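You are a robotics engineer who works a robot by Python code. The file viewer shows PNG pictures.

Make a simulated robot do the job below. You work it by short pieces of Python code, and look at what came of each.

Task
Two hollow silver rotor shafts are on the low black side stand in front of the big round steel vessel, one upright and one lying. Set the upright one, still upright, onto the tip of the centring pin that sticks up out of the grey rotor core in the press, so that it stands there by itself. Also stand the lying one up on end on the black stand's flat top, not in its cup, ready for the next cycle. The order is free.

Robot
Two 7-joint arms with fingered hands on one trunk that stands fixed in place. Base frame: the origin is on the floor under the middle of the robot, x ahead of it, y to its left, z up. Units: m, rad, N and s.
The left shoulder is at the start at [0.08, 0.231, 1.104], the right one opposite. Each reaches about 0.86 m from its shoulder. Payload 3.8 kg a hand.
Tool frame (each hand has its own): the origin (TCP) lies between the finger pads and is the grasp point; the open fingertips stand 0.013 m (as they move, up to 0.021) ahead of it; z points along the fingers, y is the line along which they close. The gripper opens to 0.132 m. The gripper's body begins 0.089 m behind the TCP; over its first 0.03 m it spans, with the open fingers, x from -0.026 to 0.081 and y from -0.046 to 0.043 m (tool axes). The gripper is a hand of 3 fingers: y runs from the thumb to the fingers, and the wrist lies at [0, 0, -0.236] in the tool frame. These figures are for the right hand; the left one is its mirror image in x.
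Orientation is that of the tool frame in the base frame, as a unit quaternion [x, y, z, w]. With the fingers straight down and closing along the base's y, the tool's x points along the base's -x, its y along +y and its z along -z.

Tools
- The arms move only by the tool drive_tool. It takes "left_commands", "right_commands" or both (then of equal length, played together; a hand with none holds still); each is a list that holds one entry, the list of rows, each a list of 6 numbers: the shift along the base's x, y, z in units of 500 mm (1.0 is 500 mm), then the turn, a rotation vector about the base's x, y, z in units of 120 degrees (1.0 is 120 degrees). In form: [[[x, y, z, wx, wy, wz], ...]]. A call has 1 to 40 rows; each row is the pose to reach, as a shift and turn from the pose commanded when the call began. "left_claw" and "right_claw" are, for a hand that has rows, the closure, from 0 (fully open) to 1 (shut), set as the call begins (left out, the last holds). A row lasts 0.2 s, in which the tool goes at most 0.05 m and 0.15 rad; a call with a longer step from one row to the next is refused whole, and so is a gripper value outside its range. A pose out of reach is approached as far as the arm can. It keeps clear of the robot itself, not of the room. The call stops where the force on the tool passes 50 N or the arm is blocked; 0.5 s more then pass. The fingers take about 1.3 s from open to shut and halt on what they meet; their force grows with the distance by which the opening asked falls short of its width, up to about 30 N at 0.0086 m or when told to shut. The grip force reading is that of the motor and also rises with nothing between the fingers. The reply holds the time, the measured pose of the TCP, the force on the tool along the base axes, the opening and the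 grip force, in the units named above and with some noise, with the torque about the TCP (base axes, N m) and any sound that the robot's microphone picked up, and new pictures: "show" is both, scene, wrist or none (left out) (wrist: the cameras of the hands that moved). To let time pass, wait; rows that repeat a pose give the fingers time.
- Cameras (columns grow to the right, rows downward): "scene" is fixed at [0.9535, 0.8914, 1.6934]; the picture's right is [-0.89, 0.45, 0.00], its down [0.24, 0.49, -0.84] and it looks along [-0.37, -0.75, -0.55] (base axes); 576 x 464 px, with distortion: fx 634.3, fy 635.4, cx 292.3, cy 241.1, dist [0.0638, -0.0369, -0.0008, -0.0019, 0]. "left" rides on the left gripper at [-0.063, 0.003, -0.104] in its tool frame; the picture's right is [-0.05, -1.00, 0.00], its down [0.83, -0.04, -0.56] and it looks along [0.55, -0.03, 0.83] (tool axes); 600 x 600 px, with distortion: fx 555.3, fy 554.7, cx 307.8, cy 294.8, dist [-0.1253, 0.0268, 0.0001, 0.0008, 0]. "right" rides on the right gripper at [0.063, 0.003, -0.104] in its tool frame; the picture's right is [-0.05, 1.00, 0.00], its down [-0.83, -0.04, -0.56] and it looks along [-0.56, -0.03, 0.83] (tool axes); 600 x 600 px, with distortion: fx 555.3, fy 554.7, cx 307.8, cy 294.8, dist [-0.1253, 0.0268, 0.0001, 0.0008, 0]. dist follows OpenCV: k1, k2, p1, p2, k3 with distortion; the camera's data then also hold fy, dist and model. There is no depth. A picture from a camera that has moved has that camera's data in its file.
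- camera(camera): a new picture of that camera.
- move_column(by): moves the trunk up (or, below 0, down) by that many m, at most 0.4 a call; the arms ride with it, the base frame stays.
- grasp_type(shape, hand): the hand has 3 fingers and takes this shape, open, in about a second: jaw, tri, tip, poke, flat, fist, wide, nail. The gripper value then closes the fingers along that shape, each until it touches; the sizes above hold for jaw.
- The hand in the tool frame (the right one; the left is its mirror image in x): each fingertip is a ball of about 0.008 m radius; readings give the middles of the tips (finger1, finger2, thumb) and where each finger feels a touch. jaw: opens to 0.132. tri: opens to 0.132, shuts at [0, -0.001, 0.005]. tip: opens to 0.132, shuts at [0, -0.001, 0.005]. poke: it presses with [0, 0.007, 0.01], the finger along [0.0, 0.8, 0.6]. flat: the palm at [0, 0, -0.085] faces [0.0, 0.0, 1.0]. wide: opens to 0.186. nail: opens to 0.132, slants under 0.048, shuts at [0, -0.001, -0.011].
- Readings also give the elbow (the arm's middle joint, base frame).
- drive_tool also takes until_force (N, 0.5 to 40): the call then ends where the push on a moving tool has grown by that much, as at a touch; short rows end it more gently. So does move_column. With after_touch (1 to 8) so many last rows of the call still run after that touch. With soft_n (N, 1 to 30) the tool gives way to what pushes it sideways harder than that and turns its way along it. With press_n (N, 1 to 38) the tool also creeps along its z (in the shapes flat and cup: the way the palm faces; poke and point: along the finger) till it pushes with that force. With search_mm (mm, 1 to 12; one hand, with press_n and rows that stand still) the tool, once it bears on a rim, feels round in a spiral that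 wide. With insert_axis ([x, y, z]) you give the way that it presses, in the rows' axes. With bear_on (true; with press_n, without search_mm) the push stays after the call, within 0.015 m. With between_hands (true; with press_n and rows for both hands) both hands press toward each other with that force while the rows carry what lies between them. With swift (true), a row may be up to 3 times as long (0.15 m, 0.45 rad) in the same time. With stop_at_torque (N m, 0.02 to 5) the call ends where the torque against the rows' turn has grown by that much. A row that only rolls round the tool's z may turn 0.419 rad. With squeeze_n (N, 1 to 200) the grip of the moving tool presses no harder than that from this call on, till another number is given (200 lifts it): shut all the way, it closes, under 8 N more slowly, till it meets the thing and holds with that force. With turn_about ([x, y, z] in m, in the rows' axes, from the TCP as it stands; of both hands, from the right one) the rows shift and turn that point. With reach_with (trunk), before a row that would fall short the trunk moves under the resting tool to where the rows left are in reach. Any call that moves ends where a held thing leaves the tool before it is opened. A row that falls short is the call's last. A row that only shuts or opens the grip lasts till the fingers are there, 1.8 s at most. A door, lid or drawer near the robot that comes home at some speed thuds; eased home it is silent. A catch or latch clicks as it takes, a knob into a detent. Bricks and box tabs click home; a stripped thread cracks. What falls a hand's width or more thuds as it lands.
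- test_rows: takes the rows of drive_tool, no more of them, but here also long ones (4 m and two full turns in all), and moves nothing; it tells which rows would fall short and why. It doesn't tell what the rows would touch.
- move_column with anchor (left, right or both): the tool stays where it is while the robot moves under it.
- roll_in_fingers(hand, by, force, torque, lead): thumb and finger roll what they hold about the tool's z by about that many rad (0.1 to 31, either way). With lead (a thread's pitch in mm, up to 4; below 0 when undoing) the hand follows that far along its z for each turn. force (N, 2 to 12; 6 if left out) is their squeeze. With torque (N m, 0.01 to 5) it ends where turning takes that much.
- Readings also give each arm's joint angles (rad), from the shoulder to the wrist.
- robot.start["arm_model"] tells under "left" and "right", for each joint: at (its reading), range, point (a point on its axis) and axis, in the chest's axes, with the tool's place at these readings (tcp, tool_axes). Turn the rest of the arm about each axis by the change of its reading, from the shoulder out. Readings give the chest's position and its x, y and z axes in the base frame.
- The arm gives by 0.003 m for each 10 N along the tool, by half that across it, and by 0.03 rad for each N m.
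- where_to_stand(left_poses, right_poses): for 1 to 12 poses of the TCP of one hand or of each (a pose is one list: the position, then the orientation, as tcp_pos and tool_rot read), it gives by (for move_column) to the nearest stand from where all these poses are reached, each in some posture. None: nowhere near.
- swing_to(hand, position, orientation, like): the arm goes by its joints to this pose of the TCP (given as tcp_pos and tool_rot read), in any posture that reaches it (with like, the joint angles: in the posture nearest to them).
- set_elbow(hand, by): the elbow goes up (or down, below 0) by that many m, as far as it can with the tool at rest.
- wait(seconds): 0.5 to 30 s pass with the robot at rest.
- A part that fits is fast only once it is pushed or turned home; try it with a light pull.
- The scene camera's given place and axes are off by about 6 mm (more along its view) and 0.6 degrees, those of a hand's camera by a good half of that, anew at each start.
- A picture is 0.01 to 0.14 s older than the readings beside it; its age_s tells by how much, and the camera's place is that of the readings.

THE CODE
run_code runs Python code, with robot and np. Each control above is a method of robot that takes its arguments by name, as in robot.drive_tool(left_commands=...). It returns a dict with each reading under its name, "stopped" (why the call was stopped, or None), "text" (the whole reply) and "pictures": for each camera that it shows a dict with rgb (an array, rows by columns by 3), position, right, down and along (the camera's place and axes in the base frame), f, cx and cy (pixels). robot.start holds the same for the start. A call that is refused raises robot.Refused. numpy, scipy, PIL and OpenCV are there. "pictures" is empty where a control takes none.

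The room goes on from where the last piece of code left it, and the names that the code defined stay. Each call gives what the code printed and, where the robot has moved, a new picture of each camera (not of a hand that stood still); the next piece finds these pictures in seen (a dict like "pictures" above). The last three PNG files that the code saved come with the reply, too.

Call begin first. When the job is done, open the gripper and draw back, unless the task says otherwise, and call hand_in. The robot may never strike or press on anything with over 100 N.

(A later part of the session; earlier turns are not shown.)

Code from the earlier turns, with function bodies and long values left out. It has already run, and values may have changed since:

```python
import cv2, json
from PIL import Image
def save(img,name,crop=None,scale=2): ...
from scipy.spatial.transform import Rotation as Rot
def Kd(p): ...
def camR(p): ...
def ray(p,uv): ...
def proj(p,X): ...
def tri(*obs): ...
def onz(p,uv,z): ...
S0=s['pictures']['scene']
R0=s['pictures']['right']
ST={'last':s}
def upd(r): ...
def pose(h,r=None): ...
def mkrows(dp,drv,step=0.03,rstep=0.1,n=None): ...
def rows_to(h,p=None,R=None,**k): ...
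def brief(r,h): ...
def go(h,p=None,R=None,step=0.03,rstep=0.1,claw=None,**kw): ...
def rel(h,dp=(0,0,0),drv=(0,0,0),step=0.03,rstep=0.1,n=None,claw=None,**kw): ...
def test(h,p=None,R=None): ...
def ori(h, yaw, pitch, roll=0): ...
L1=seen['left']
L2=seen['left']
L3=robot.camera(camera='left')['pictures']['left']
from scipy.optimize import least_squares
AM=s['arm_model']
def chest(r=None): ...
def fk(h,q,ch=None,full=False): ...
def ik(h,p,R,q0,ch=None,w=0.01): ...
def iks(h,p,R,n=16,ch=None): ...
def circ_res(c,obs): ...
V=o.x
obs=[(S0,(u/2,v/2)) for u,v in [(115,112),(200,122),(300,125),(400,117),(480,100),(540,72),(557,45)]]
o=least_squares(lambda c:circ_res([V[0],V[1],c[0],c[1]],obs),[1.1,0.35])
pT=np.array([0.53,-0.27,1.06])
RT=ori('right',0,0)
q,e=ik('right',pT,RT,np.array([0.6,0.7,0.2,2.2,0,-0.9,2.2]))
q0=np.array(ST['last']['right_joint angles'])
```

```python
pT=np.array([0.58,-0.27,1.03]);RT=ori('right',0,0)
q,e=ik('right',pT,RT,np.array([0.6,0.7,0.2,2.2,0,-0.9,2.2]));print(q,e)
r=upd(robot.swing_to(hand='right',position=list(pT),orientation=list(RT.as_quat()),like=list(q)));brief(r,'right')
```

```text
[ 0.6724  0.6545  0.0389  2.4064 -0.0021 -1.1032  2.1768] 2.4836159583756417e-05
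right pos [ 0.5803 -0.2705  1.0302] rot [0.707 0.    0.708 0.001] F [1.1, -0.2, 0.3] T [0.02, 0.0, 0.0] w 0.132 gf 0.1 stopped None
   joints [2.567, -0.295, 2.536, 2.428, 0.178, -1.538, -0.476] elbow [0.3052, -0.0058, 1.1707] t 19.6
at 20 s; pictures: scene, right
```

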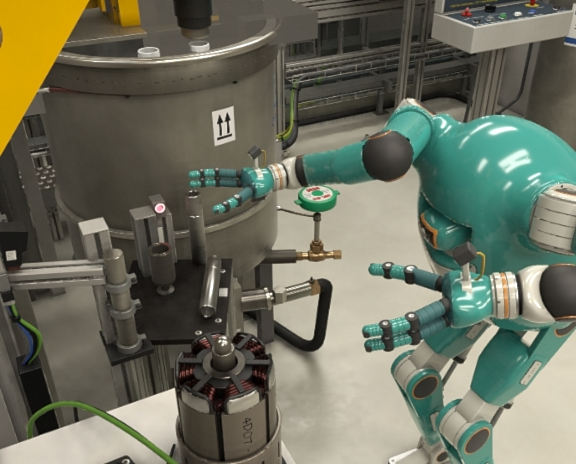

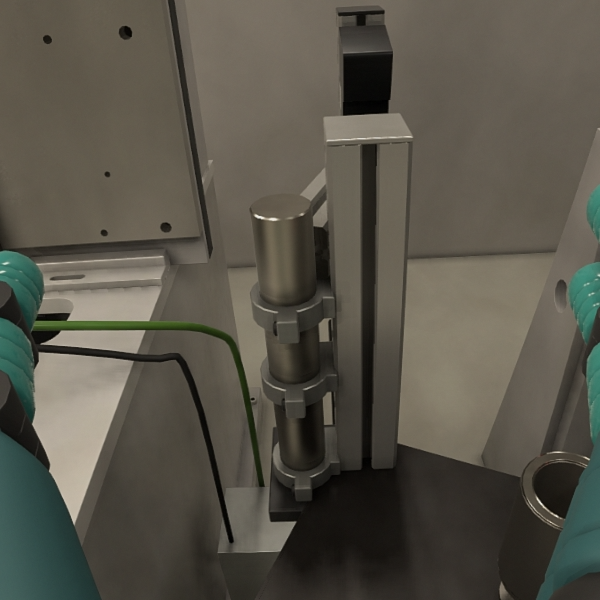

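```python
print(r['text'])
R1=seen['right']
test('right',[0.46,-0.45,0.9],ori('right',-20,0))
test('right',[0.544,-0.491,0.81],ori('right',-20,0))
test('right',[0.717,0.182,1.15],ori('right',30,0))
o=iks('right',pT,RT,n=40)
```

```text
clock: 19.6
left_tcp_pos: [0.5474, 0.3277, 1.1515]
left_tool_rot: [0.231, 0.729, -0.19, 0.615]
left_force: [0.2, 0.4, -1.6]
left_torque: [0.01, -0.01, 0.03]
left_gripper_width: 0.1319
left_grip_force: 0.0
left_shape: jaw
left_fingertips: [[-0.0124, 0.0742, 0.0049], [0.0117, 0.0735, 0.005], [0.0, -0.0754, 0.0038]]
left_joint angles: [2.304, 2.143, -1.702, 2.072, -0.602, 0.325, -2.297]
left_elbow: [0.0724, 0.5488, 1.1638]
right_tcp_pos: [0.5803, -0.2705, 1.0302]
right_tool_rot: [0.707, 0.0, 0.708, 0.001]
right_force: [1.1, -0.2, 0.3]
right_torque: [0.02, 0.0, 0.0]
right_gripper_width: 0.132
right_grip_force: 0.1
right_shape: jaw
right_fingertips: [[0.0119, 0.0732, 0.0046], [-0.0114, 0.0744, 0.0048], [-0.0006, -0.0753, 0.0036]]
right_joint angles: [2.567, -0.295, 2.536, 2.428, 0.178, -1.538, -0.476]
right_elbow: [0.3052, -0.0058, 1.1707]
trunk travel left (down, up): [-0.382, 0.099]
chest position: [0.0382, -0.0002, 1.0819]
chest axes: [[0.899, -0.0001, -0.4379], [0.0, 1.0, -0.0001], [0.4379, 0.0001, 0.899]]
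every row is in reach
right fingertips at the last pose, as now bent (base frame): [[0.439, -0.521, 0.912], [0.439, -0.521, 0.888], [0.489, -0.38, 0.9]]
every row is in reach
right fingertips at the last pose, as now bent (base frame): [[0.523, -0.562, 0.822], [0.523, -0.562, 0.798], [0.573, -0.421, 0.81]]
right hand would fall short: row 2, 3, 4, 5, 6, 7, 8, 9, 10, 11, 12, 13, 14, 15, 16, 17 (row 2: joint 2, 3 at its end (1 is at the shoulder); short by 0.005 m and 0.0 rad; another posture of the arm reaches the last pose; with reach_with the robot looks for a place from which the rows are in reach)
right fingertips at the last pose, as now bent (base frame): [[0.758, 0.121, 1.162], [0.758, 0.121, 1.138], [0.683, 0.249, 1.15]]
  margin 0.11 [ 0.67  0.76 -0.01  2.41 -0.02 -1.11  2.3 ] elbow [ 0.18 -0.44  0.84]
  margin 0.11 [ 0.67  0.78 -0.02  2.41 -0.03 -1.11  2.33] elbow [ 0.18 -0.45  0.85]
  margin 0.11 [ 0.67  0.73  0.    2.41 -0.02 -1.11  2.27] elbow [ 0.18 -0.43  0.84]
  margin 0.11 [ 0.68  0.87 -0.06  2.41 -0.05 -1.11  2.43] elbow [ 0.19 -0.46  0.87]
  margin 0.10 [ 0.7   0.43  0.14  2.41  0.05 -1.11  1.91] elbow [ 0.19 -0.35  0.79]
  margin 0.10 [ 0.7   0.39  0.16  2.41  0.06 -1.11  1.86] elbow [ 0.19 -0.34  0.79]
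at 20 s; pictures: scene
```

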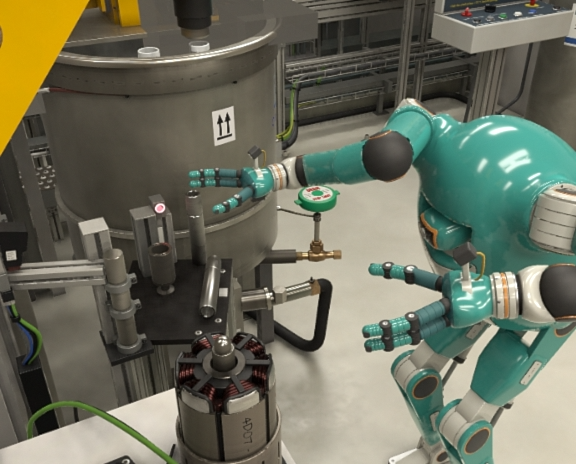

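```python
def jpath(h,q):
    q0=np.array(ST['last'][h+'_joint angles'])
    for t in np.linspace(0,1,11):
        P,RR,pts=fk(h,q0+(q-q0)*t,full=True);print(P,pts[3],pts[5])
pT=np.array([0.65,-0.2,1.15]);RT=ori('right',5,0)
q,e=ik('right',pT,RT,np.array([1.0,0.6,0.0,2.1,0,-1.1,2.2]));print(q,e)
jpath('right',q)
```

```text
[ 1.2029  0.653  -0.0632  2.1632  0.1498 -1.3126  2.1058] 2.333675205518127e-05
[ 0.5791 -0.2708  1.0294] [ 0.3053 -0.0081  1.1695] [ 0.3428 -0.2696  1.0296]
[ 0.5767 -0.3642  1.0732] [ 0.339  -0.0417  1.1525] [ 0.3445 -0.3241  1.0543]
[ 0.5578 -0.4429  1.1254] [ 0.3662 -0.0779  1.1302] [ 0.3359 -0.3721  1.0857]
[ 0.531  -0.497   1.1859] [ 0.3861 -0.1158  1.104 ] [ 0.3214 -0.407   1.1239]
[ 0.5068 -0.52    1.2503] [ 0.3983 -0.1542  1.0753] [ 0.3076 -0.4241  1.1666]
[ 0.495  -0.5096  1.31  ] [ 0.4029 -0.1924  1.0451] [ 0.3007 -0.4207  1.2088]
[ 0.5024 -0.4688  1.3533] [ 0.4003 -0.2298  1.0144] [ 0.3057 -0.3977  1.2431]
[ 0.5301 -0.4054  1.3672] [ 0.3906 -0.2661  0.9843] [ 0.3243 -0.359   1.2607]
[ 0.5726 -0.3307  1.3407] [ 0.3743 -0.3012  0.9556] [ 0.3537 -0.3111  1.2537]
[ 0.618  -0.2579  1.2678] [ 0.3515 -0.3353  0.9293] [ 0.3872 -0.2621  1.2171]
[ 0.65 -0.2   1.15] [ 0.3228 -0.3683  0.9067] [ 0.4145 -0.2206  1.15  ]
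at 20 s; pictures: none, as the robot has not moved
```

```python
t=test('right',[0.61,-0.28,1.15],ori('right',0,0))
if 'every row' in t['text']:
    r=go('right',[0.61,-0.28,1.15],ori('right',0,0))
    try:
        r=upd(robot.swing_to(hand='right',position=list(pT),orientation=list(RT.as_quat()),like=[float(x) for x in q]));brief(r,'right')
    except robot.Refused as e: print('refused',e)
```

```text
every row is in reach
right fingertips at the last pose, as now bent (base frame): [[0.615, -0.354, 1.162], [0.615, -0.353, 1.138], [0.614, -0.204, 1.15]]
right pos [ 0.6101 -0.2784  1.1506] rot [ 0.706 -0.001  0.708  0.002] F [0.4, -0.8, 1.1] T [0.01, -0.02, 0.0] w 0.132 gf 0.1 stopped None
   joints [2.758, -0.279, 2.269, 2.328, -0.199, -1.335, -0.3] elbow [0.2772, -0.0042, 1.2245] t 21.2
right pos [ 0.6499 -0.1994  1.1497] rot [ 0.706  0.03   0.707 -0.03 ] F [-0.3, -0.3, -0.4] T [0.0, -0.01, 0.01] w 0.132 gf 0.0 stopped None
   joints [2.784, -0.414, 2.337, 2.187, -0.15, -1.171, -0.239] elbow [0.2502, 0.0218, 1.2045] t 22.2
at 22 s; pictures: scene, right
```

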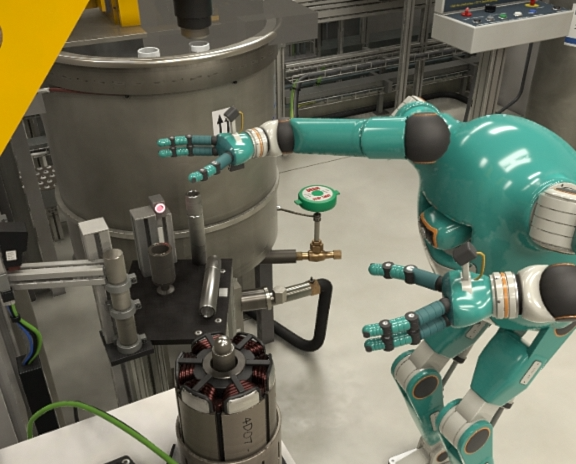

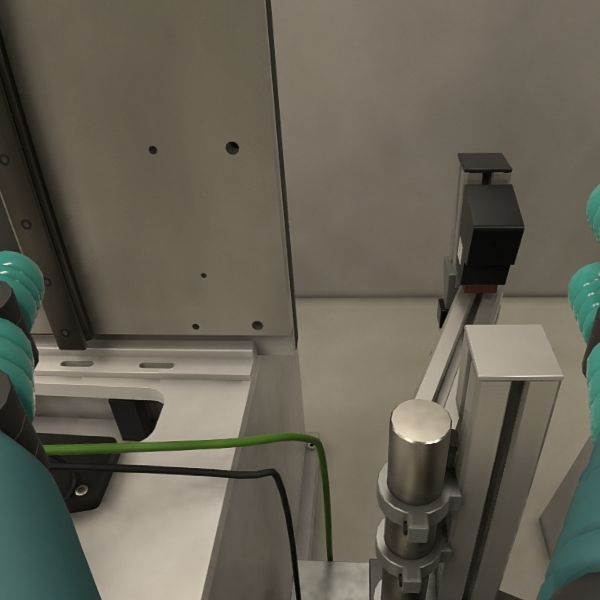

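```python
def selfmotion(h,p,R,q0,j,vals):
    lo,hi=np.array(AM[h]['range']).T;q=np.array(q0,float)
    for v in vals:
        def f(x):
            P,RR=fk(h,x);return np.r_[(P-p)*10,(RR*R.inv()).as_rotvec()*3,x[j]-v]
        q=least_squares(f,q).x
        print(q.round(2),fk(h,q,full=True)[2][3].round(2),'margin %.2f'%min((q-lo).min(),(hi-q).min()))
for p,y in [([0.66,-0.40,1.15],-10),([0.66,-0.45,1.15],-15)]:
    print(p,y)
    selfmotion('right',np.array(p),ori('right',y,0),ST['last']['right_joint angles'],2,np.arange(2.3,-0.3,-0.3))
```

```text
[0.66, -0.4, 1.15] -10
[ 2.71  0.08  2.3   2.06 -0.22 -1.17 -0.49] [ 0.33 -0.1   1.27] margin 0.26
[ 2.45 -0.09  2.    2.07 -0.18 -1.24 -0.14] [ 0.35 -0.07  1.18] margin 0.31
[ 2.19 -0.17  1.7   2.07 -0.14 -1.29  0.16] [ 0.36 -0.07  1.1 ] margin 0.24
[ 1.92 -0.16  1.4   2.07 -0.09 -1.32  0.44] [ 0.37 -0.09  1.03] margin 0.24
[ 1.66 -0.07  1.1   2.06 -0.02 -1.33  0.74] [ 0.37 -0.14  0.96] margin 0.33
[ 1.4   0.12  0.8   2.05  0.06 -1.33  1.09] [ 0.35 -0.21  0.9 ] margin 0.46
[ 1.16  0.45  0.5   2.04  0.17 -1.27  1.55] [ 0.32 -0.33  0.87] margin 0.47
[ 0.98  0.93  0.2   2.03  0.26 -1.15  2.13] [ 0.26 -0.46  0.93] margin 0.48
[ 0.95  1.39 -0.1   2.03  0.28 -1.01  2.66] [ 0.21 -0.53  1.03] margin 0.34
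[0.66, -0.45, 1.15] -15
[ 2.7   0.19  2.3   1.99 -0.21 -1.11 -0.55] [ 0.34 -0.14  1.28] margin 0.26
[ 2.44  0.01  2.    2.   -0.18 -1.19 -0.17] [ 0.37 -0.1   1.19] margin 0.41
[ 2.17 -0.07  1.7   2.01 -0.14 -1.23  0.15] [ 0.38 -0.1   1.11] margin 0.33
[ 1.89 -0.07  1.4   2.01 -0.09 -1.27  0.45] [ 0.38 -0.12  1.03] margin 0.34
[ 1.62  0.03  1.1   2.   -0.02 -1.28  0.78] [ 0.37 -0.17  0.96] margin 0.43
[ 1.36  0.23  0.8   1.99  0.06 -1.27  1.16] [ 0.35 -0.25  0.9 ] margin 0.52
[ 1.11  0.57  0.5   1.98  0.17 -1.22  1.64] [ 0.3  -0.37  0.88] margin 0.53
[ 0.92  1.06  0.2   1.97  0.26 -1.1   2.24] [ 0.24 -0.49  0.95] margin 0.55
[ 0.89  1.49 -0.1   1.97  0.27 -0.97  2.76] [ 0.19 -0.54  1.06] margin 0.24
at 22 s; pictures: none, as the robot has not moved
```

```python
t=test('right',[0.66,-0.42,1.15],ori('right',-12,0))
if 'every row' in t['text']:
    r=go('right',[0.66,-0.42,1.15],ori('right',-12,0))
    R2=robot.camera(camera='right')['pictures']['right']
    r=upd(robot.set_elbow(hand='right',by=-0.4));brief(r,'right');print(r['text'][:300])
```

```text
every row is in reach
right fingertips at the last pose, as now bent (base frame): [[0.65, -0.494, 1.162], [0.65, -0.494, 1.138], [0.679, -0.348, 1.15]]
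right pos [ 0.6606 -0.418   1.1517] rot [ 0.705 -0.071  0.702  0.072] F [-0.2, -0.8, 0.4] T [0.0, 0.01, 0.0] w 0.132 gf 0.1 stopped None
   joints [2.532, -0.009, 2.086, 2.039, -0.202, -1.203, -0.246] elbow [0.3507, -0.0901, 1.2125] t 24.2
right pos [ 0.6605 -0.4177  1.1512] rot [ 0.705 -0.072  0.702  0.073] F [-0.7, 0.3, 0.9] T [-0.02, 0.02, -0.01] w 0.132 gf 0.1 stopped None
   joints [1.251, 0.335, 0.628, 2.023, 0.122, -1.293, 1.37] elbow [0.3327, -0.292, 0.8819] t 26.8
clock: 26.8
left_tcp_pos: [0.5467, 0.3303, 1.1513]
left_tool_rot: [0.231, 0.73, -0.191, 0.614]
left_force: [0.2, -0.5, -0.1]
left_torque: [0.0, -0.01, 0.01]
left_gripper_width: 0.1319
left_grip_force: 0.0
left_shape: jaw
left_fingertips: [[-0.0124, 0.0742, 0.0049], [0.0117, 0.0735, 0.005], [0.0, -0.
at 27 s; pictures: scene, right
```

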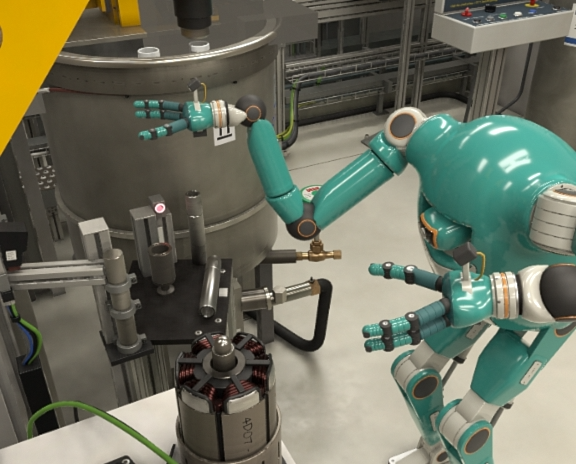

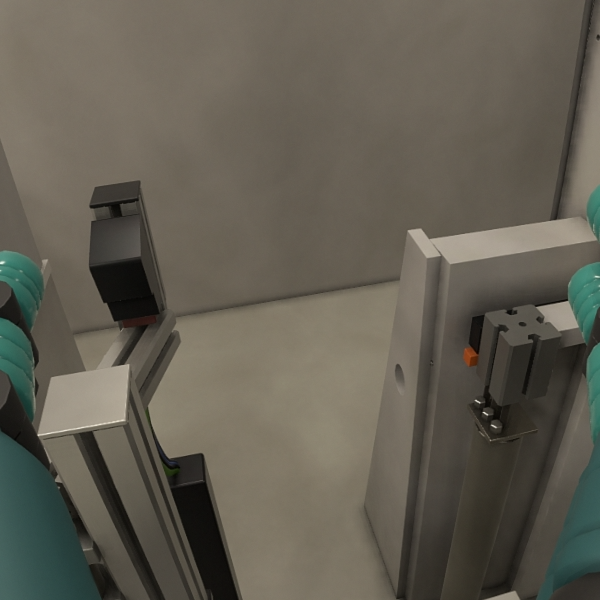

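```python
def path_rows(h,wps,step=0.03,rstep=0.1):
    p0,R0_=pose(h);rows=[];pa,Ra=p0,R0_
    for p,R in wps:
        p=np.array(p,float);dv=(R*Ra.inv()).as_rotvec()
        n=max(1,int(np.ceil(max(np.linalg.norm(p-pa)/step,np.linalg.norm(dv)/rstep))))
        for t in np.arange(1,n+1)/n:
            P=pa+(p-pa)*t;RR=Rot.from_rotvec(dv*t)*Ra
            rows.append(list(np.r_[(P-p0)/0.5,(RR*R0_.inv()).as_rotvec()/np.radians(120)]))
        pa,Ra=p,R
    return rows
def tpath(h,wps,**k):
    rows=path_rows(h,wps,**k);t=robot.test_rows(**{h+'_commands':[rows]});print(len(rows),t['text']);return 'every row' in t['text']
def gpath(h,wps,step=0.03,rstep=0.1,**kw):
    if not tpath(h,wps,step=step,rstep=rstep): return None
    r=upd(robot.drive_tool(**{h+'_commands':[path_rows(h,wps,step,rstep)]},**kw));brief(r,h);return r
def snap(c):
    return robot.camera(camera=c)['pictures'][c]
r=gpath('right',[([0.58,-0.40,1.05],ori('right',-20,0)),([0.50,-0.42,0.95],ori('right',-25,5))])
R3=snap('right')
```

```text
10 every row is in reach
right fingertips at the last pose, as now bent (base frame): [[0.474, -0.492, 0.96], [0.472, -0.492, 0.937], [0.535, -0.357, 0.949]]
right pos [ 0.4978 -0.425   0.9493] rot [ 0.719 -0.16   0.661  0.146] F [0.2, 0.6, -0.9] T [-0.01, -0.01, -0.02] w 0.132 gf 0.0 stopped None
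   joints [0.565, -0.112, 0.606, 2.496, -0.012, -1.002, 1.41] elbow [0.117, -0.2059, 0.7527] t 29.3
at 29 s; pictures: scene, right
```

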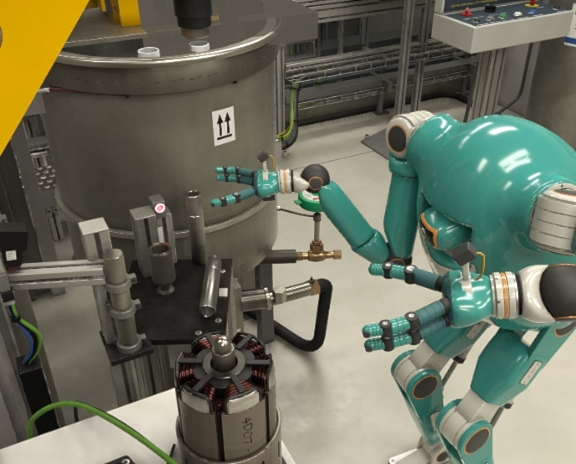

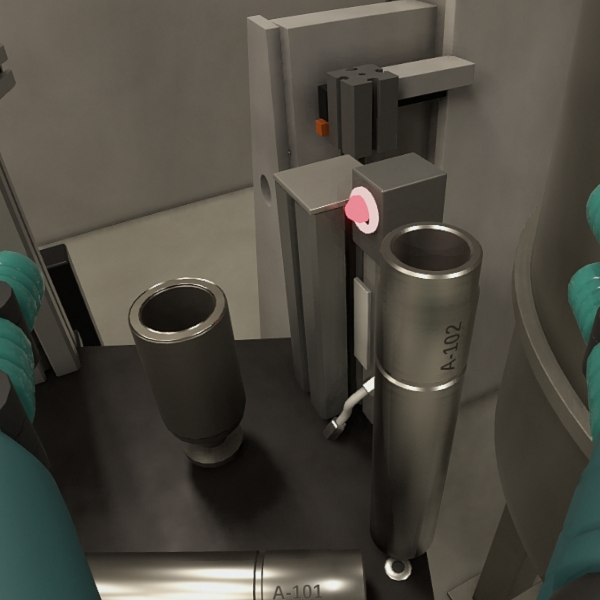

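```python
print(tri((R3,(430.5,249.5)),(R0,(80.5,324))))
print(tri((R3,(430.5,249.5)),(R0,(80.5,324)),(S0,(193,193))))
print('screw',tri((R3,(397.5,568)),(R0,(138.5,219.5))))
print('cup',tri((R3,(178,310)),(R0,(190,359))))
def circle(c,r,n=60,ax=(0,0,1)):
    ax=np.array(ax,float);ax/=np.linalg.norm(ax);a=np.cross(ax,[1,0.01,0.02]);a/=np.linalg.norm(a);b=np.cross(ax,a)
    t=np.linspace(0,2*np.pi,n);return np.array(c)+r*(np.outer(np.cos(t),a)+np.outer(np.sin(t),b))
def overlay(p,curves,name,crop=None,scale=3,col=(0,255,0)):
    img=p['rgb'];x0=y0=0
    if crop:
        x0,y0=max(0,crop[0]),max(0,crop[1]);img=img[y0:crop[3],x0:crop[2]]
    img=cv2.resize(np.ascontiguousarray(img),None,fx=scale,fy=scale,interpolation=cv2.INTER_CUBIC)
    for c in curves:
        uv=(proj(p,c)-[x0,y0]+0.5)*scale-0.5
        for u in uv: cv2.circle(img,(int(round(u[0])),int(round(u[1]))),1,col,-1)
    Image.fromarray(img).save(name)
X,_=tri((R3,(430.5,249.5)),(R0,(80.5,324)))
overlay(R3,[circle(X,0.017),circle(X,0.013),circle([X[0],X[1],0.702],0.017)],'a.png',crop=(320,200,520,600),scale=3)
overlay(R0,[circle(X,0.017),circle(X,0.013),circle([X[0],X[1],0.702],0.017)],'b.png',crop=(40,170,200,360),scale=5)
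```

```text
(array([ 0.5551, -0.5015,  0.8967]), [0.001, 0.001])
(array([ 0.5431, -0.4926,  0.9108]), [0.0035, 0.002, 0.0021])
screw (array([ 0.5117, -0.469 ,  0.7366]), [0.0009, 0.0009])
cup (array([ 0.6807, -0.4163,  0.8091]), [0.002, 0.002])
at 29 s; pictures: a.png, b.png
```

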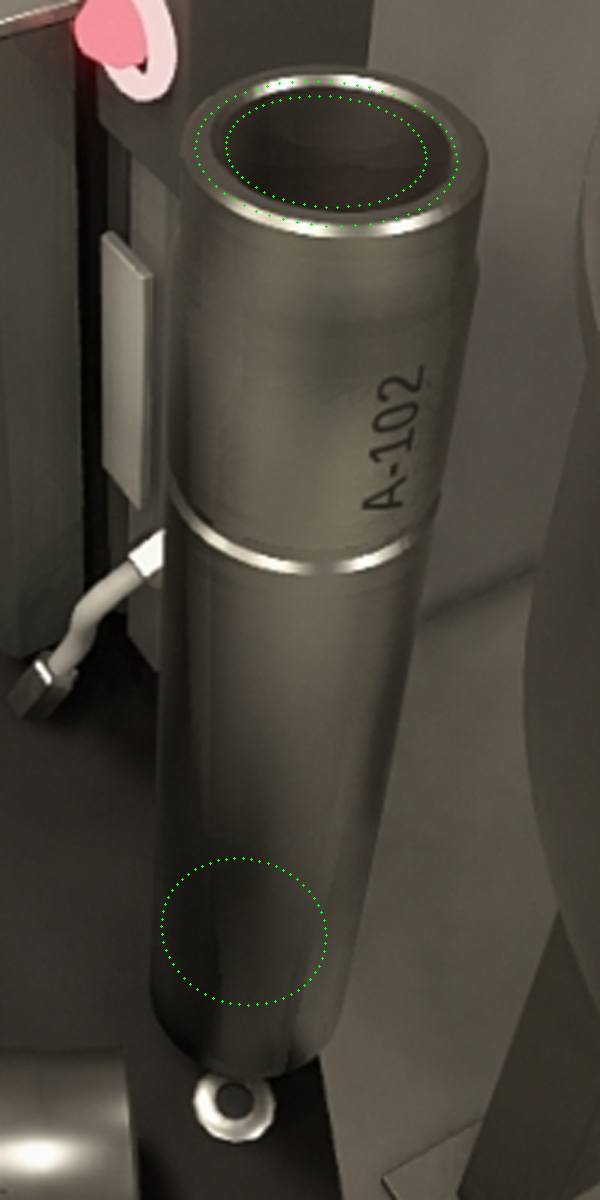

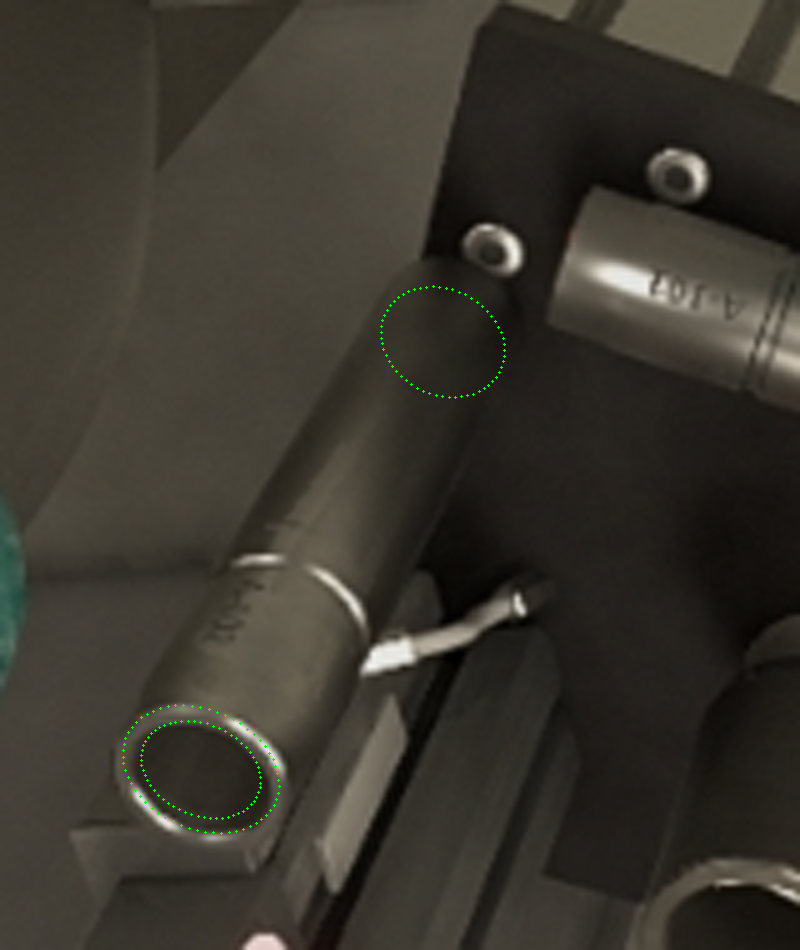

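```python
r=gpath('right',[([0.47,-0.44,0.89],ori('right',-25,0))])
R4=snap('right')
r=gpath('right',[([0.455,-0.455,0.83],ori('right',-22,0))])
R5=snap('right')
save(R4['rgb'],'a.png',scale=2);save(R5['rgb'],'b.png',scale=2)
```

```text
3 every row is in reach
right fingertips at the last pose, as now bent (base frame): [[0.445, -0.507, 0.902], [0.445, -0.507, 0.878], [0.507, -0.372, 0.89]]
right pos [ 0.4712 -0.4379  0.8883] rot [ 0.69  -0.152  0.691  0.154] F [0.7, 1.0, -0.4] T [0.0, -0.01, 0.01] w 0.132 gf 0.0 stopped None
   joints [0.291, -0.154, 0.567, 2.386, 0.12, -0.578, 1.412] elbow [0.031, -0.2022, 0.7529] t 30.3
3 every row is in reach
right fingertips at the last pose, as now bent (base frame): [[0.432, -0.525, 0.843], [0.432, -0.525, 0.819], [0.488, -0.387, 0.832]]
right pos [ 0.456  -0.4558  0.831 ] rot [ 0.696 -0.136  0.692  0.135] F [-0.1, -0.2, -0.2] T [-0.01, -0.02, 0.0] w 0.132 gf 0.1 stopped None
   joints [0.126, -0.058, 0.529, 2.241, 0.288, -0.356, 1.407] elbow [-0.0212, -0.2439, 0.7568] t 32.0
at 32 s; pictures: scene, right, a.png, b.png
```

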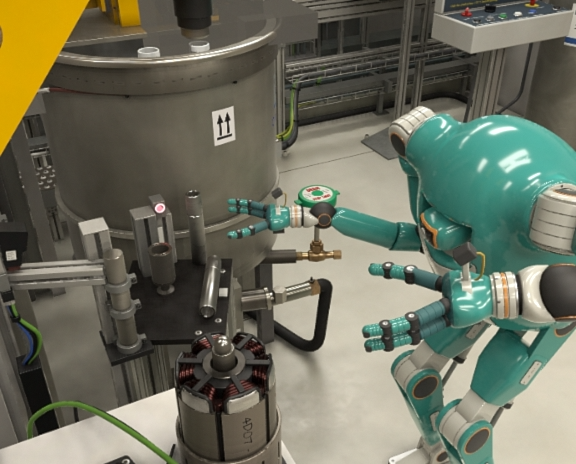

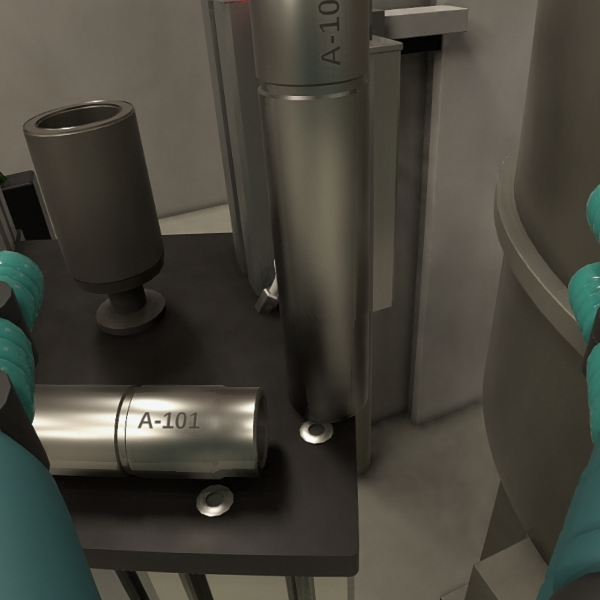

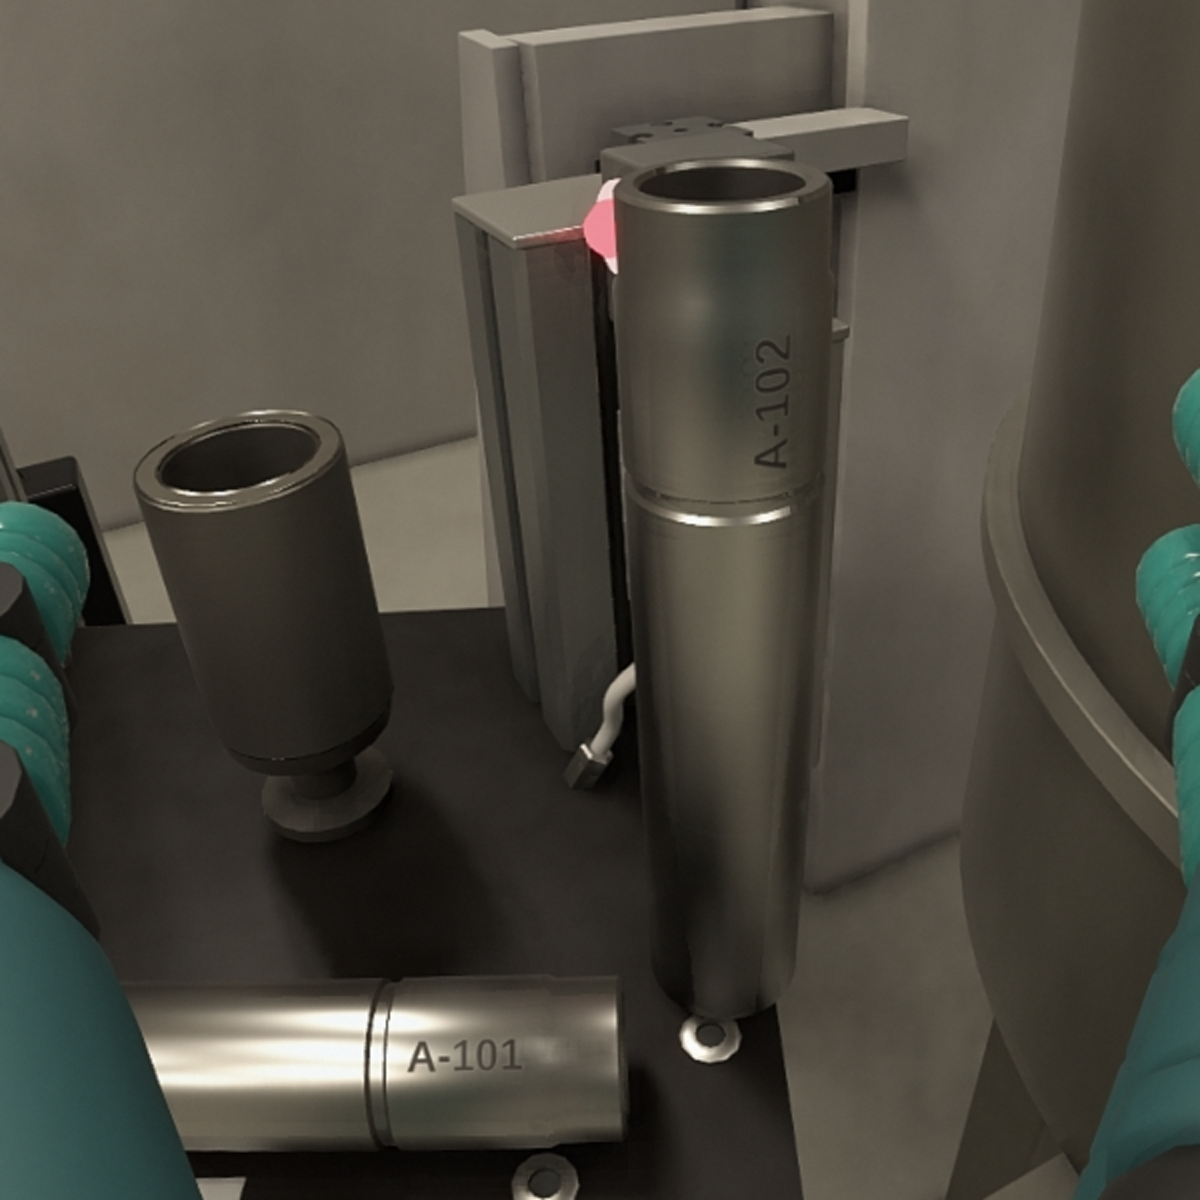

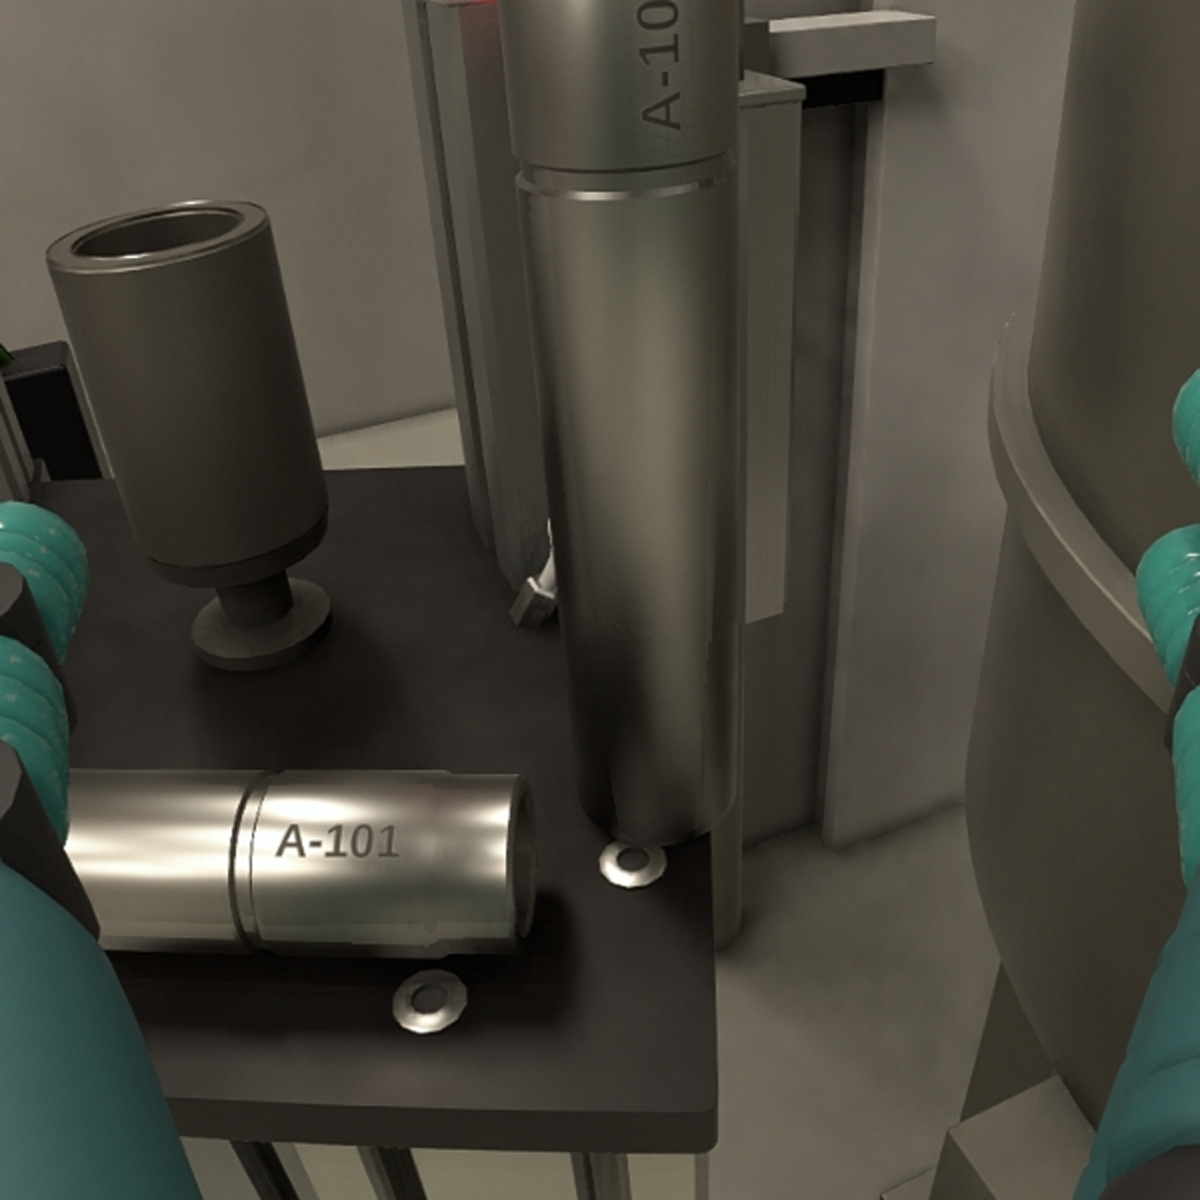

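```python
CAL={'right':np.zeros(6),'left':np.zeros(6),'scene':np.zeros(6)}
def cal(p,c):
    if isinstance(c,str): c=CAL[c]
    R=camR(p);q=dict(p);q['position']=np.array(p['position'])+R@c[:3];R2=R@Rot.from_rotvec(c[3:]).as_matrix()
    q['right'],q['down'],q['along']=R2.T;return q
def bundle(P,sig=0.8):
    names=list(P);cams=['right','left','scene']
    X0=np.array([tri(*[(p,uv) for c,p,uv in P[n]])[0] for n in names])
    sg={'right':[0.003]*3+[0.005]*3,'left':[0.003]*3+[0.005]*3,'scene':[0.005,0.005,0.01]+[0.008]*3}
    def f(x):
        C={c:x[6*i:6*i+6] for i,c in enumerate(cams)};X=x[18:].reshape(-1,3);out=[]
        for n,Xi in zip(names,X):
            for c,p,uv in P[n]: out+=list((proj(cal(p,C[c]),Xi)[0]-uv)/sig)
        for c in cams: out+=list(C[c]/sg[c])
        return np.array(out)
    o=least_squares(f,np.r_[np.zeros(18),X0.ravel()],x_scale=0.003,loss='soft_l1')
    k=0
    for n,Xi in zip(names,o.x[18:].reshape(-1,3)):
        m=len(P[n]);print(n,Xi,(o.fun[k:k+2*m]*sig).round(1));k+=2*m
    for i,c in enumerate(cams): CAL[c]=o.x[6*i:6*i+6];print(c,CAL[c])
    return dict(zip(names,o.x[18:].reshape(-1,3)))
r_='right';l_='left';s_='scene'
P={'D':[(r_,R0,(138.3,219.3)),(r_,R3,(398,566.7)),(r_,R4,(355,517.5)),(r_,R5,(316,429.5))],
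'C':[(r_,R0,(175.3,204.8)),(r_,R4,(272.3,591)),(r_,R5,(214.3,499.5)),(s_,S0,(222.7,270.8))],
'top':[(r_,R0,(80.2,324)),(r_,R3,(431.3,250)),(r_,R4,(361.3,91.5)),(s_,S0,(192.8,193.3))],
'cup':[(r_,R0,(190,358.5)),(r_,R3,(178,310)),(r_,R4,(119.5,229)),(r_,R5,(79,116.5)),(s_,S0,(159.7,248.7))],
'corner':[(r_,R0,(139,171)),(r_,R5,(358,553)),(s_,S0,(232,258.7))],
'A':[(s_,S0,(217.8,320)),(r_,R0,(318,251.3))],'B':[(s_,S0,(198,332.3)),(r_,R0,(333.7,285.3))],
'cyl':[(s_,S0,(113.3,254)),(r_,R0,(323.7,500)),(r_,R1,(281,207)),(l_,L3,(570,120))],
'pin':[(s_,S0,(222.7,338)),(l_,L1,(324,9)),(l_,L2,(305.5,146)),(l_,L3,(335,183))]}
XX=bundle(P)
```

```text
D [ 0.5221 -0.4782  0.7075] [ 0.3  0.1 -0.3  0.1 -0.   0.3  0.4 -0.4]
C [ 0.5059 -0.4254  0.7056] [ 0.3  0.2 -0.3  0.5  0.3 -0.3 -0.7 -0.5]
top [ 0.5411 -0.4931  0.911 ] [ 0.4 -0.4  0.4 -0.8 -0.2  0.3  1.1  0.6]
cup [ 0.6615 -0.4123  0.828 ] [ 0.  -1.1 -1.  -2.3  0.4  1.   0.2 -0.3  1.   0.4]
corner [ 0.4613 -0.4692  0.703 ] [-2.9  3.5 -0.2  0.4 -0.4 -0.3]
A [ 0.5879 -0.2438  0.7033] [-0.2 -0.1  0.1 -0.1]
B [ 0.6446 -0.2241  0.7029] [-0.3 -0.2  0.1 -0.2]
cyl [ 0.7947 -0.2519  0.9519] [-0.2 -0.  -0.2  0.1 -0.2  0.1  0.1 -0.1]
pin [0.7172 0.1803 1.035 ] [ 0.3  0.1  0.1 -0.6  0.2  2.5 -0.3 -0.2]
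right [-0.0003 -0.0032 -0.0042 -0.0027  0.0008  0.0066]
left [ 0.0007 -0.0008 -0.0048  0.0017  0.0056  0.0005]
scene [ 0.0018  0.0007  0.0118  0.0011 -0.0024  0.0038]
at 32 s; pictures: none, as the robot has not moved
```

```python
U=XX['top']
def cyl(c,z0,z1,r): return [circle([c[0],c[1],z],r) for z in np.linspace(z0,z1,5)]
overlay(cal(R4,'right'),cyl(U,0.703,0.911,0.018)+[circle(U,0.0135)],'a.png',crop=(280,60,460,540),scale=2.5)
overlay(cal(R5,'right'),cyl(U,0.703,0.859,0.018),'b.png',crop=(230,0,400,450),scale=2.5)
for c in [0.72,0.55,0.3]:
    r=upd(robot.drive_tool(right_commands=[[[0]*6]*6],right_claw=c));print(c,r['right_gripper_width'],r['right_fingertips'])
    if c==0.72: save(snap('right')['rgb'],'c.png',scale=1.5)
```

```text
0.72 0.0371 [[0.0114, 0.0266, 0.0056], [-0.012, 0.026, 0.0055], [0.0003, -0.0269, 0.0043]]
0.55 0.0593 [[0.0126, 0.036, 0.005], [-0.0119, 0.0369, 0.0046], [-0.0003, -0.0396, 0.0046]]
0.3 0.0887 [[0.0117, 0.0543, 0.0042], [-0.0117, 0.0543, 0.0049], [-0.0002, -0.0547, 0.0043]]
at 39 s; pictures: scene, right, a.png, b.png, c.png
```

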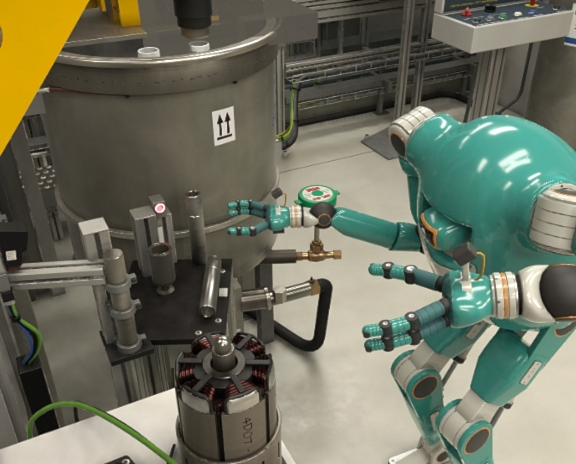

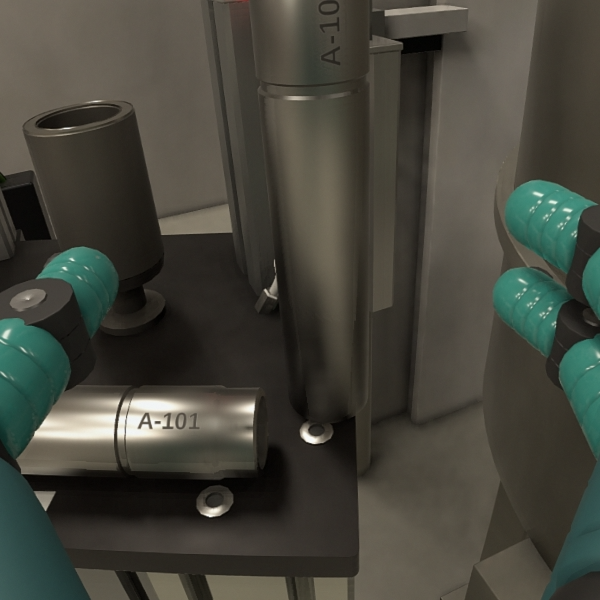

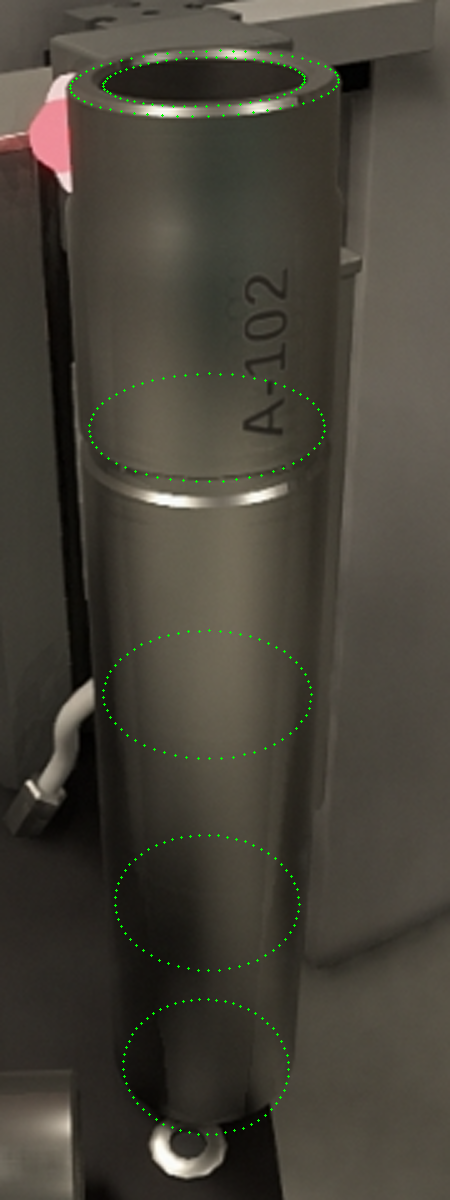

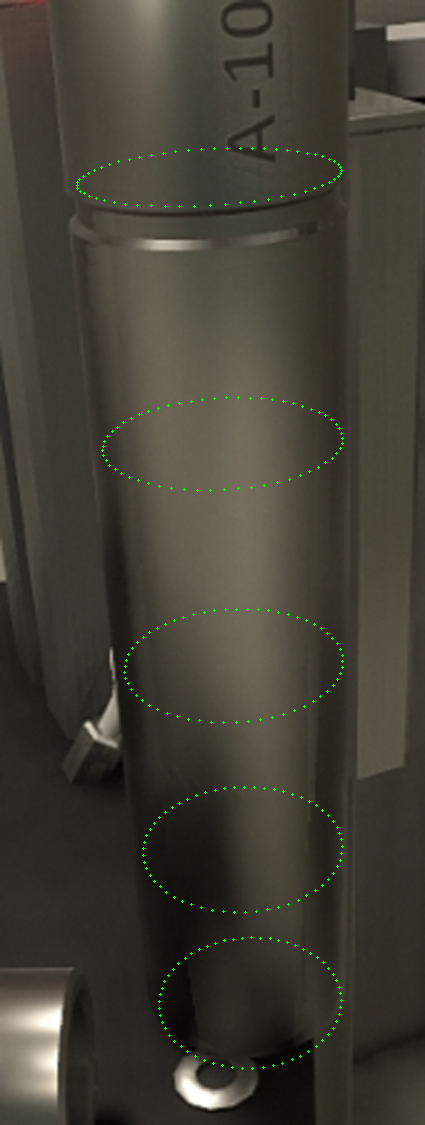

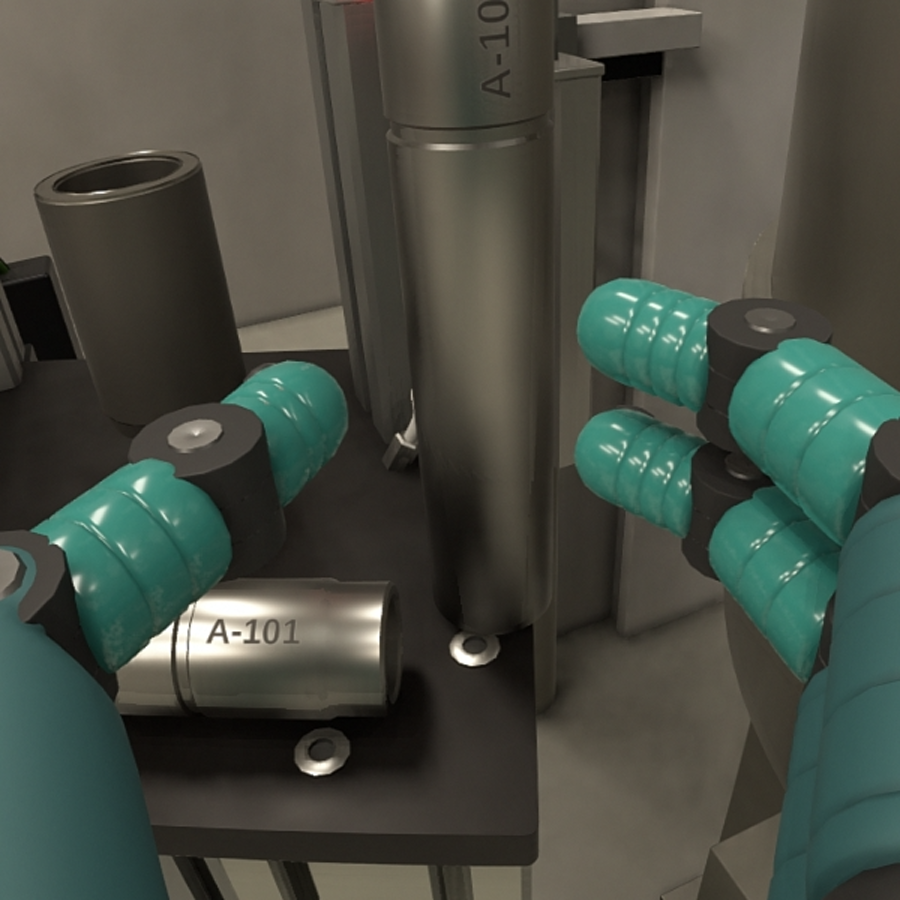

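```python
Rg=ori('right',-22,0);zt=Rg.apply([0,0,1])
G=np.array([U[0],U[1],0.812])-0.003*zt
r=gpath('right',[(G-0.06*zt,Rg),(G,Rg)],step=0.012)
R6=snap('right')
overlay(cal(R6,'right'),cyl(U,0.703,0.859,0.019),'b.png',scale=1.5)
p,R=pose('right');print(R.inv().apply(np.array([U[0],U[1],p[2]])-p))
```

```text
9 every row is in reach
right fingertips at the last pose, as now bent (base frame): [[0.522, -0.543, 0.824], [0.523, -0.543, 0.8], [0.562, -0.442, 0.813]]
right pos [ 0.5372 -0.489   0.8118] rot [ 0.693 -0.135  0.695  0.135] F [-0.6, 0.1, -0.2] T [0.02, 0.0, 0.01] w 0.0887 gf 0.0 stopped None
   joints [0.354, 0.07, 0.583, 1.955, 0.288, -0.312, 1.393] elbow [0.0557, -0.2718, 0.7472] t 42.0
[-0.      0.0023  0.0051]
at 42 s; pictures: scene, right, b.png
```

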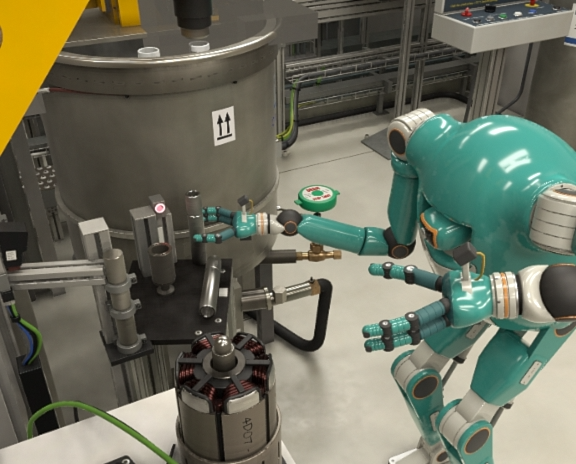

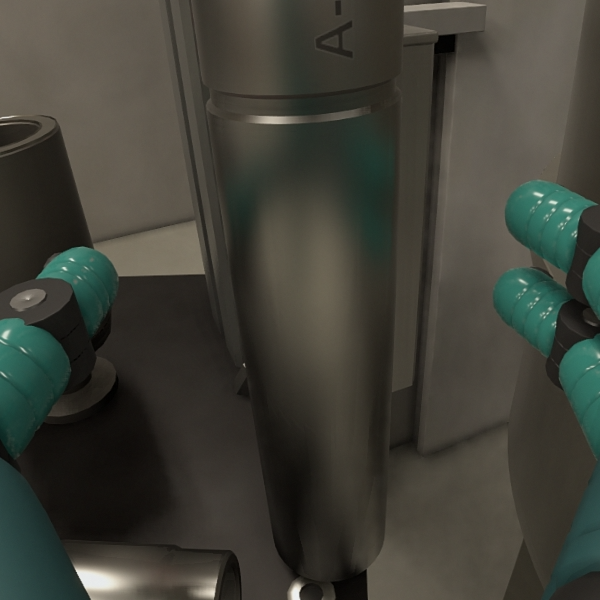

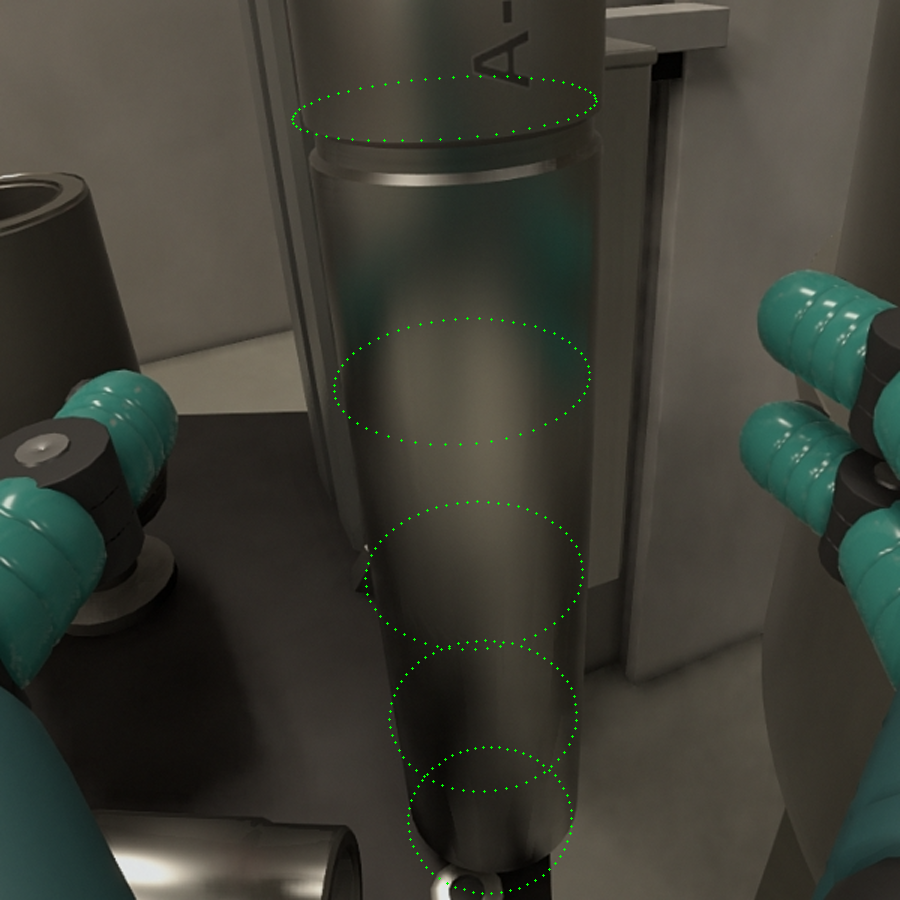

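```python
r=rel('right',Rg.apply([0,0.0028,0.002]),n=3)
r=upd(robot.drive_tool(right_commands=[[[0]*6]*5],right_claw=0.62));brief(r,'right');print(r['right_fingertips'])
R7=snap('right')
p,R=pose('right');print(R.inv().apply(np.array([U[0],U[1],p[2]])-p))
```

```text
right pos [ 0.5379 -0.4938  0.8129] rot [ 0.694 -0.135  0.694  0.136] F [-0.4, 0.8, 0.9] T [0.0, -0.01, -0.01] w 0.0887 gf 0.1 stopped None
   joints [0.358, 0.082, 0.586, 1.944, 0.293, -0.312, 1.395] elbow [0.0585, -0.28, 0.75] t 42.9
right pos [ 0.5379 -0.4937  0.8129] rot [ 0.694 -0.136  0.694  0.136] F [-0.1, -1.2, -0.9] T [0.01, -0.01, -0.04] w 0.0504 gf 0.0 stopped None
   joints [0.358, 0.082, 0.586, 1.944, 0.293, -0.314, 1.395] elbow [0.0585, -0.28, 0.75] t 45.1
[[0.012, 0.0335, 0.0055], [-0.0116, 0.0329, 0.0053], [-0.0006, -0.0341, 0.0032]]
[ 0.     -0.0018  0.0027]
at 45 s; pictures: scene, right
```

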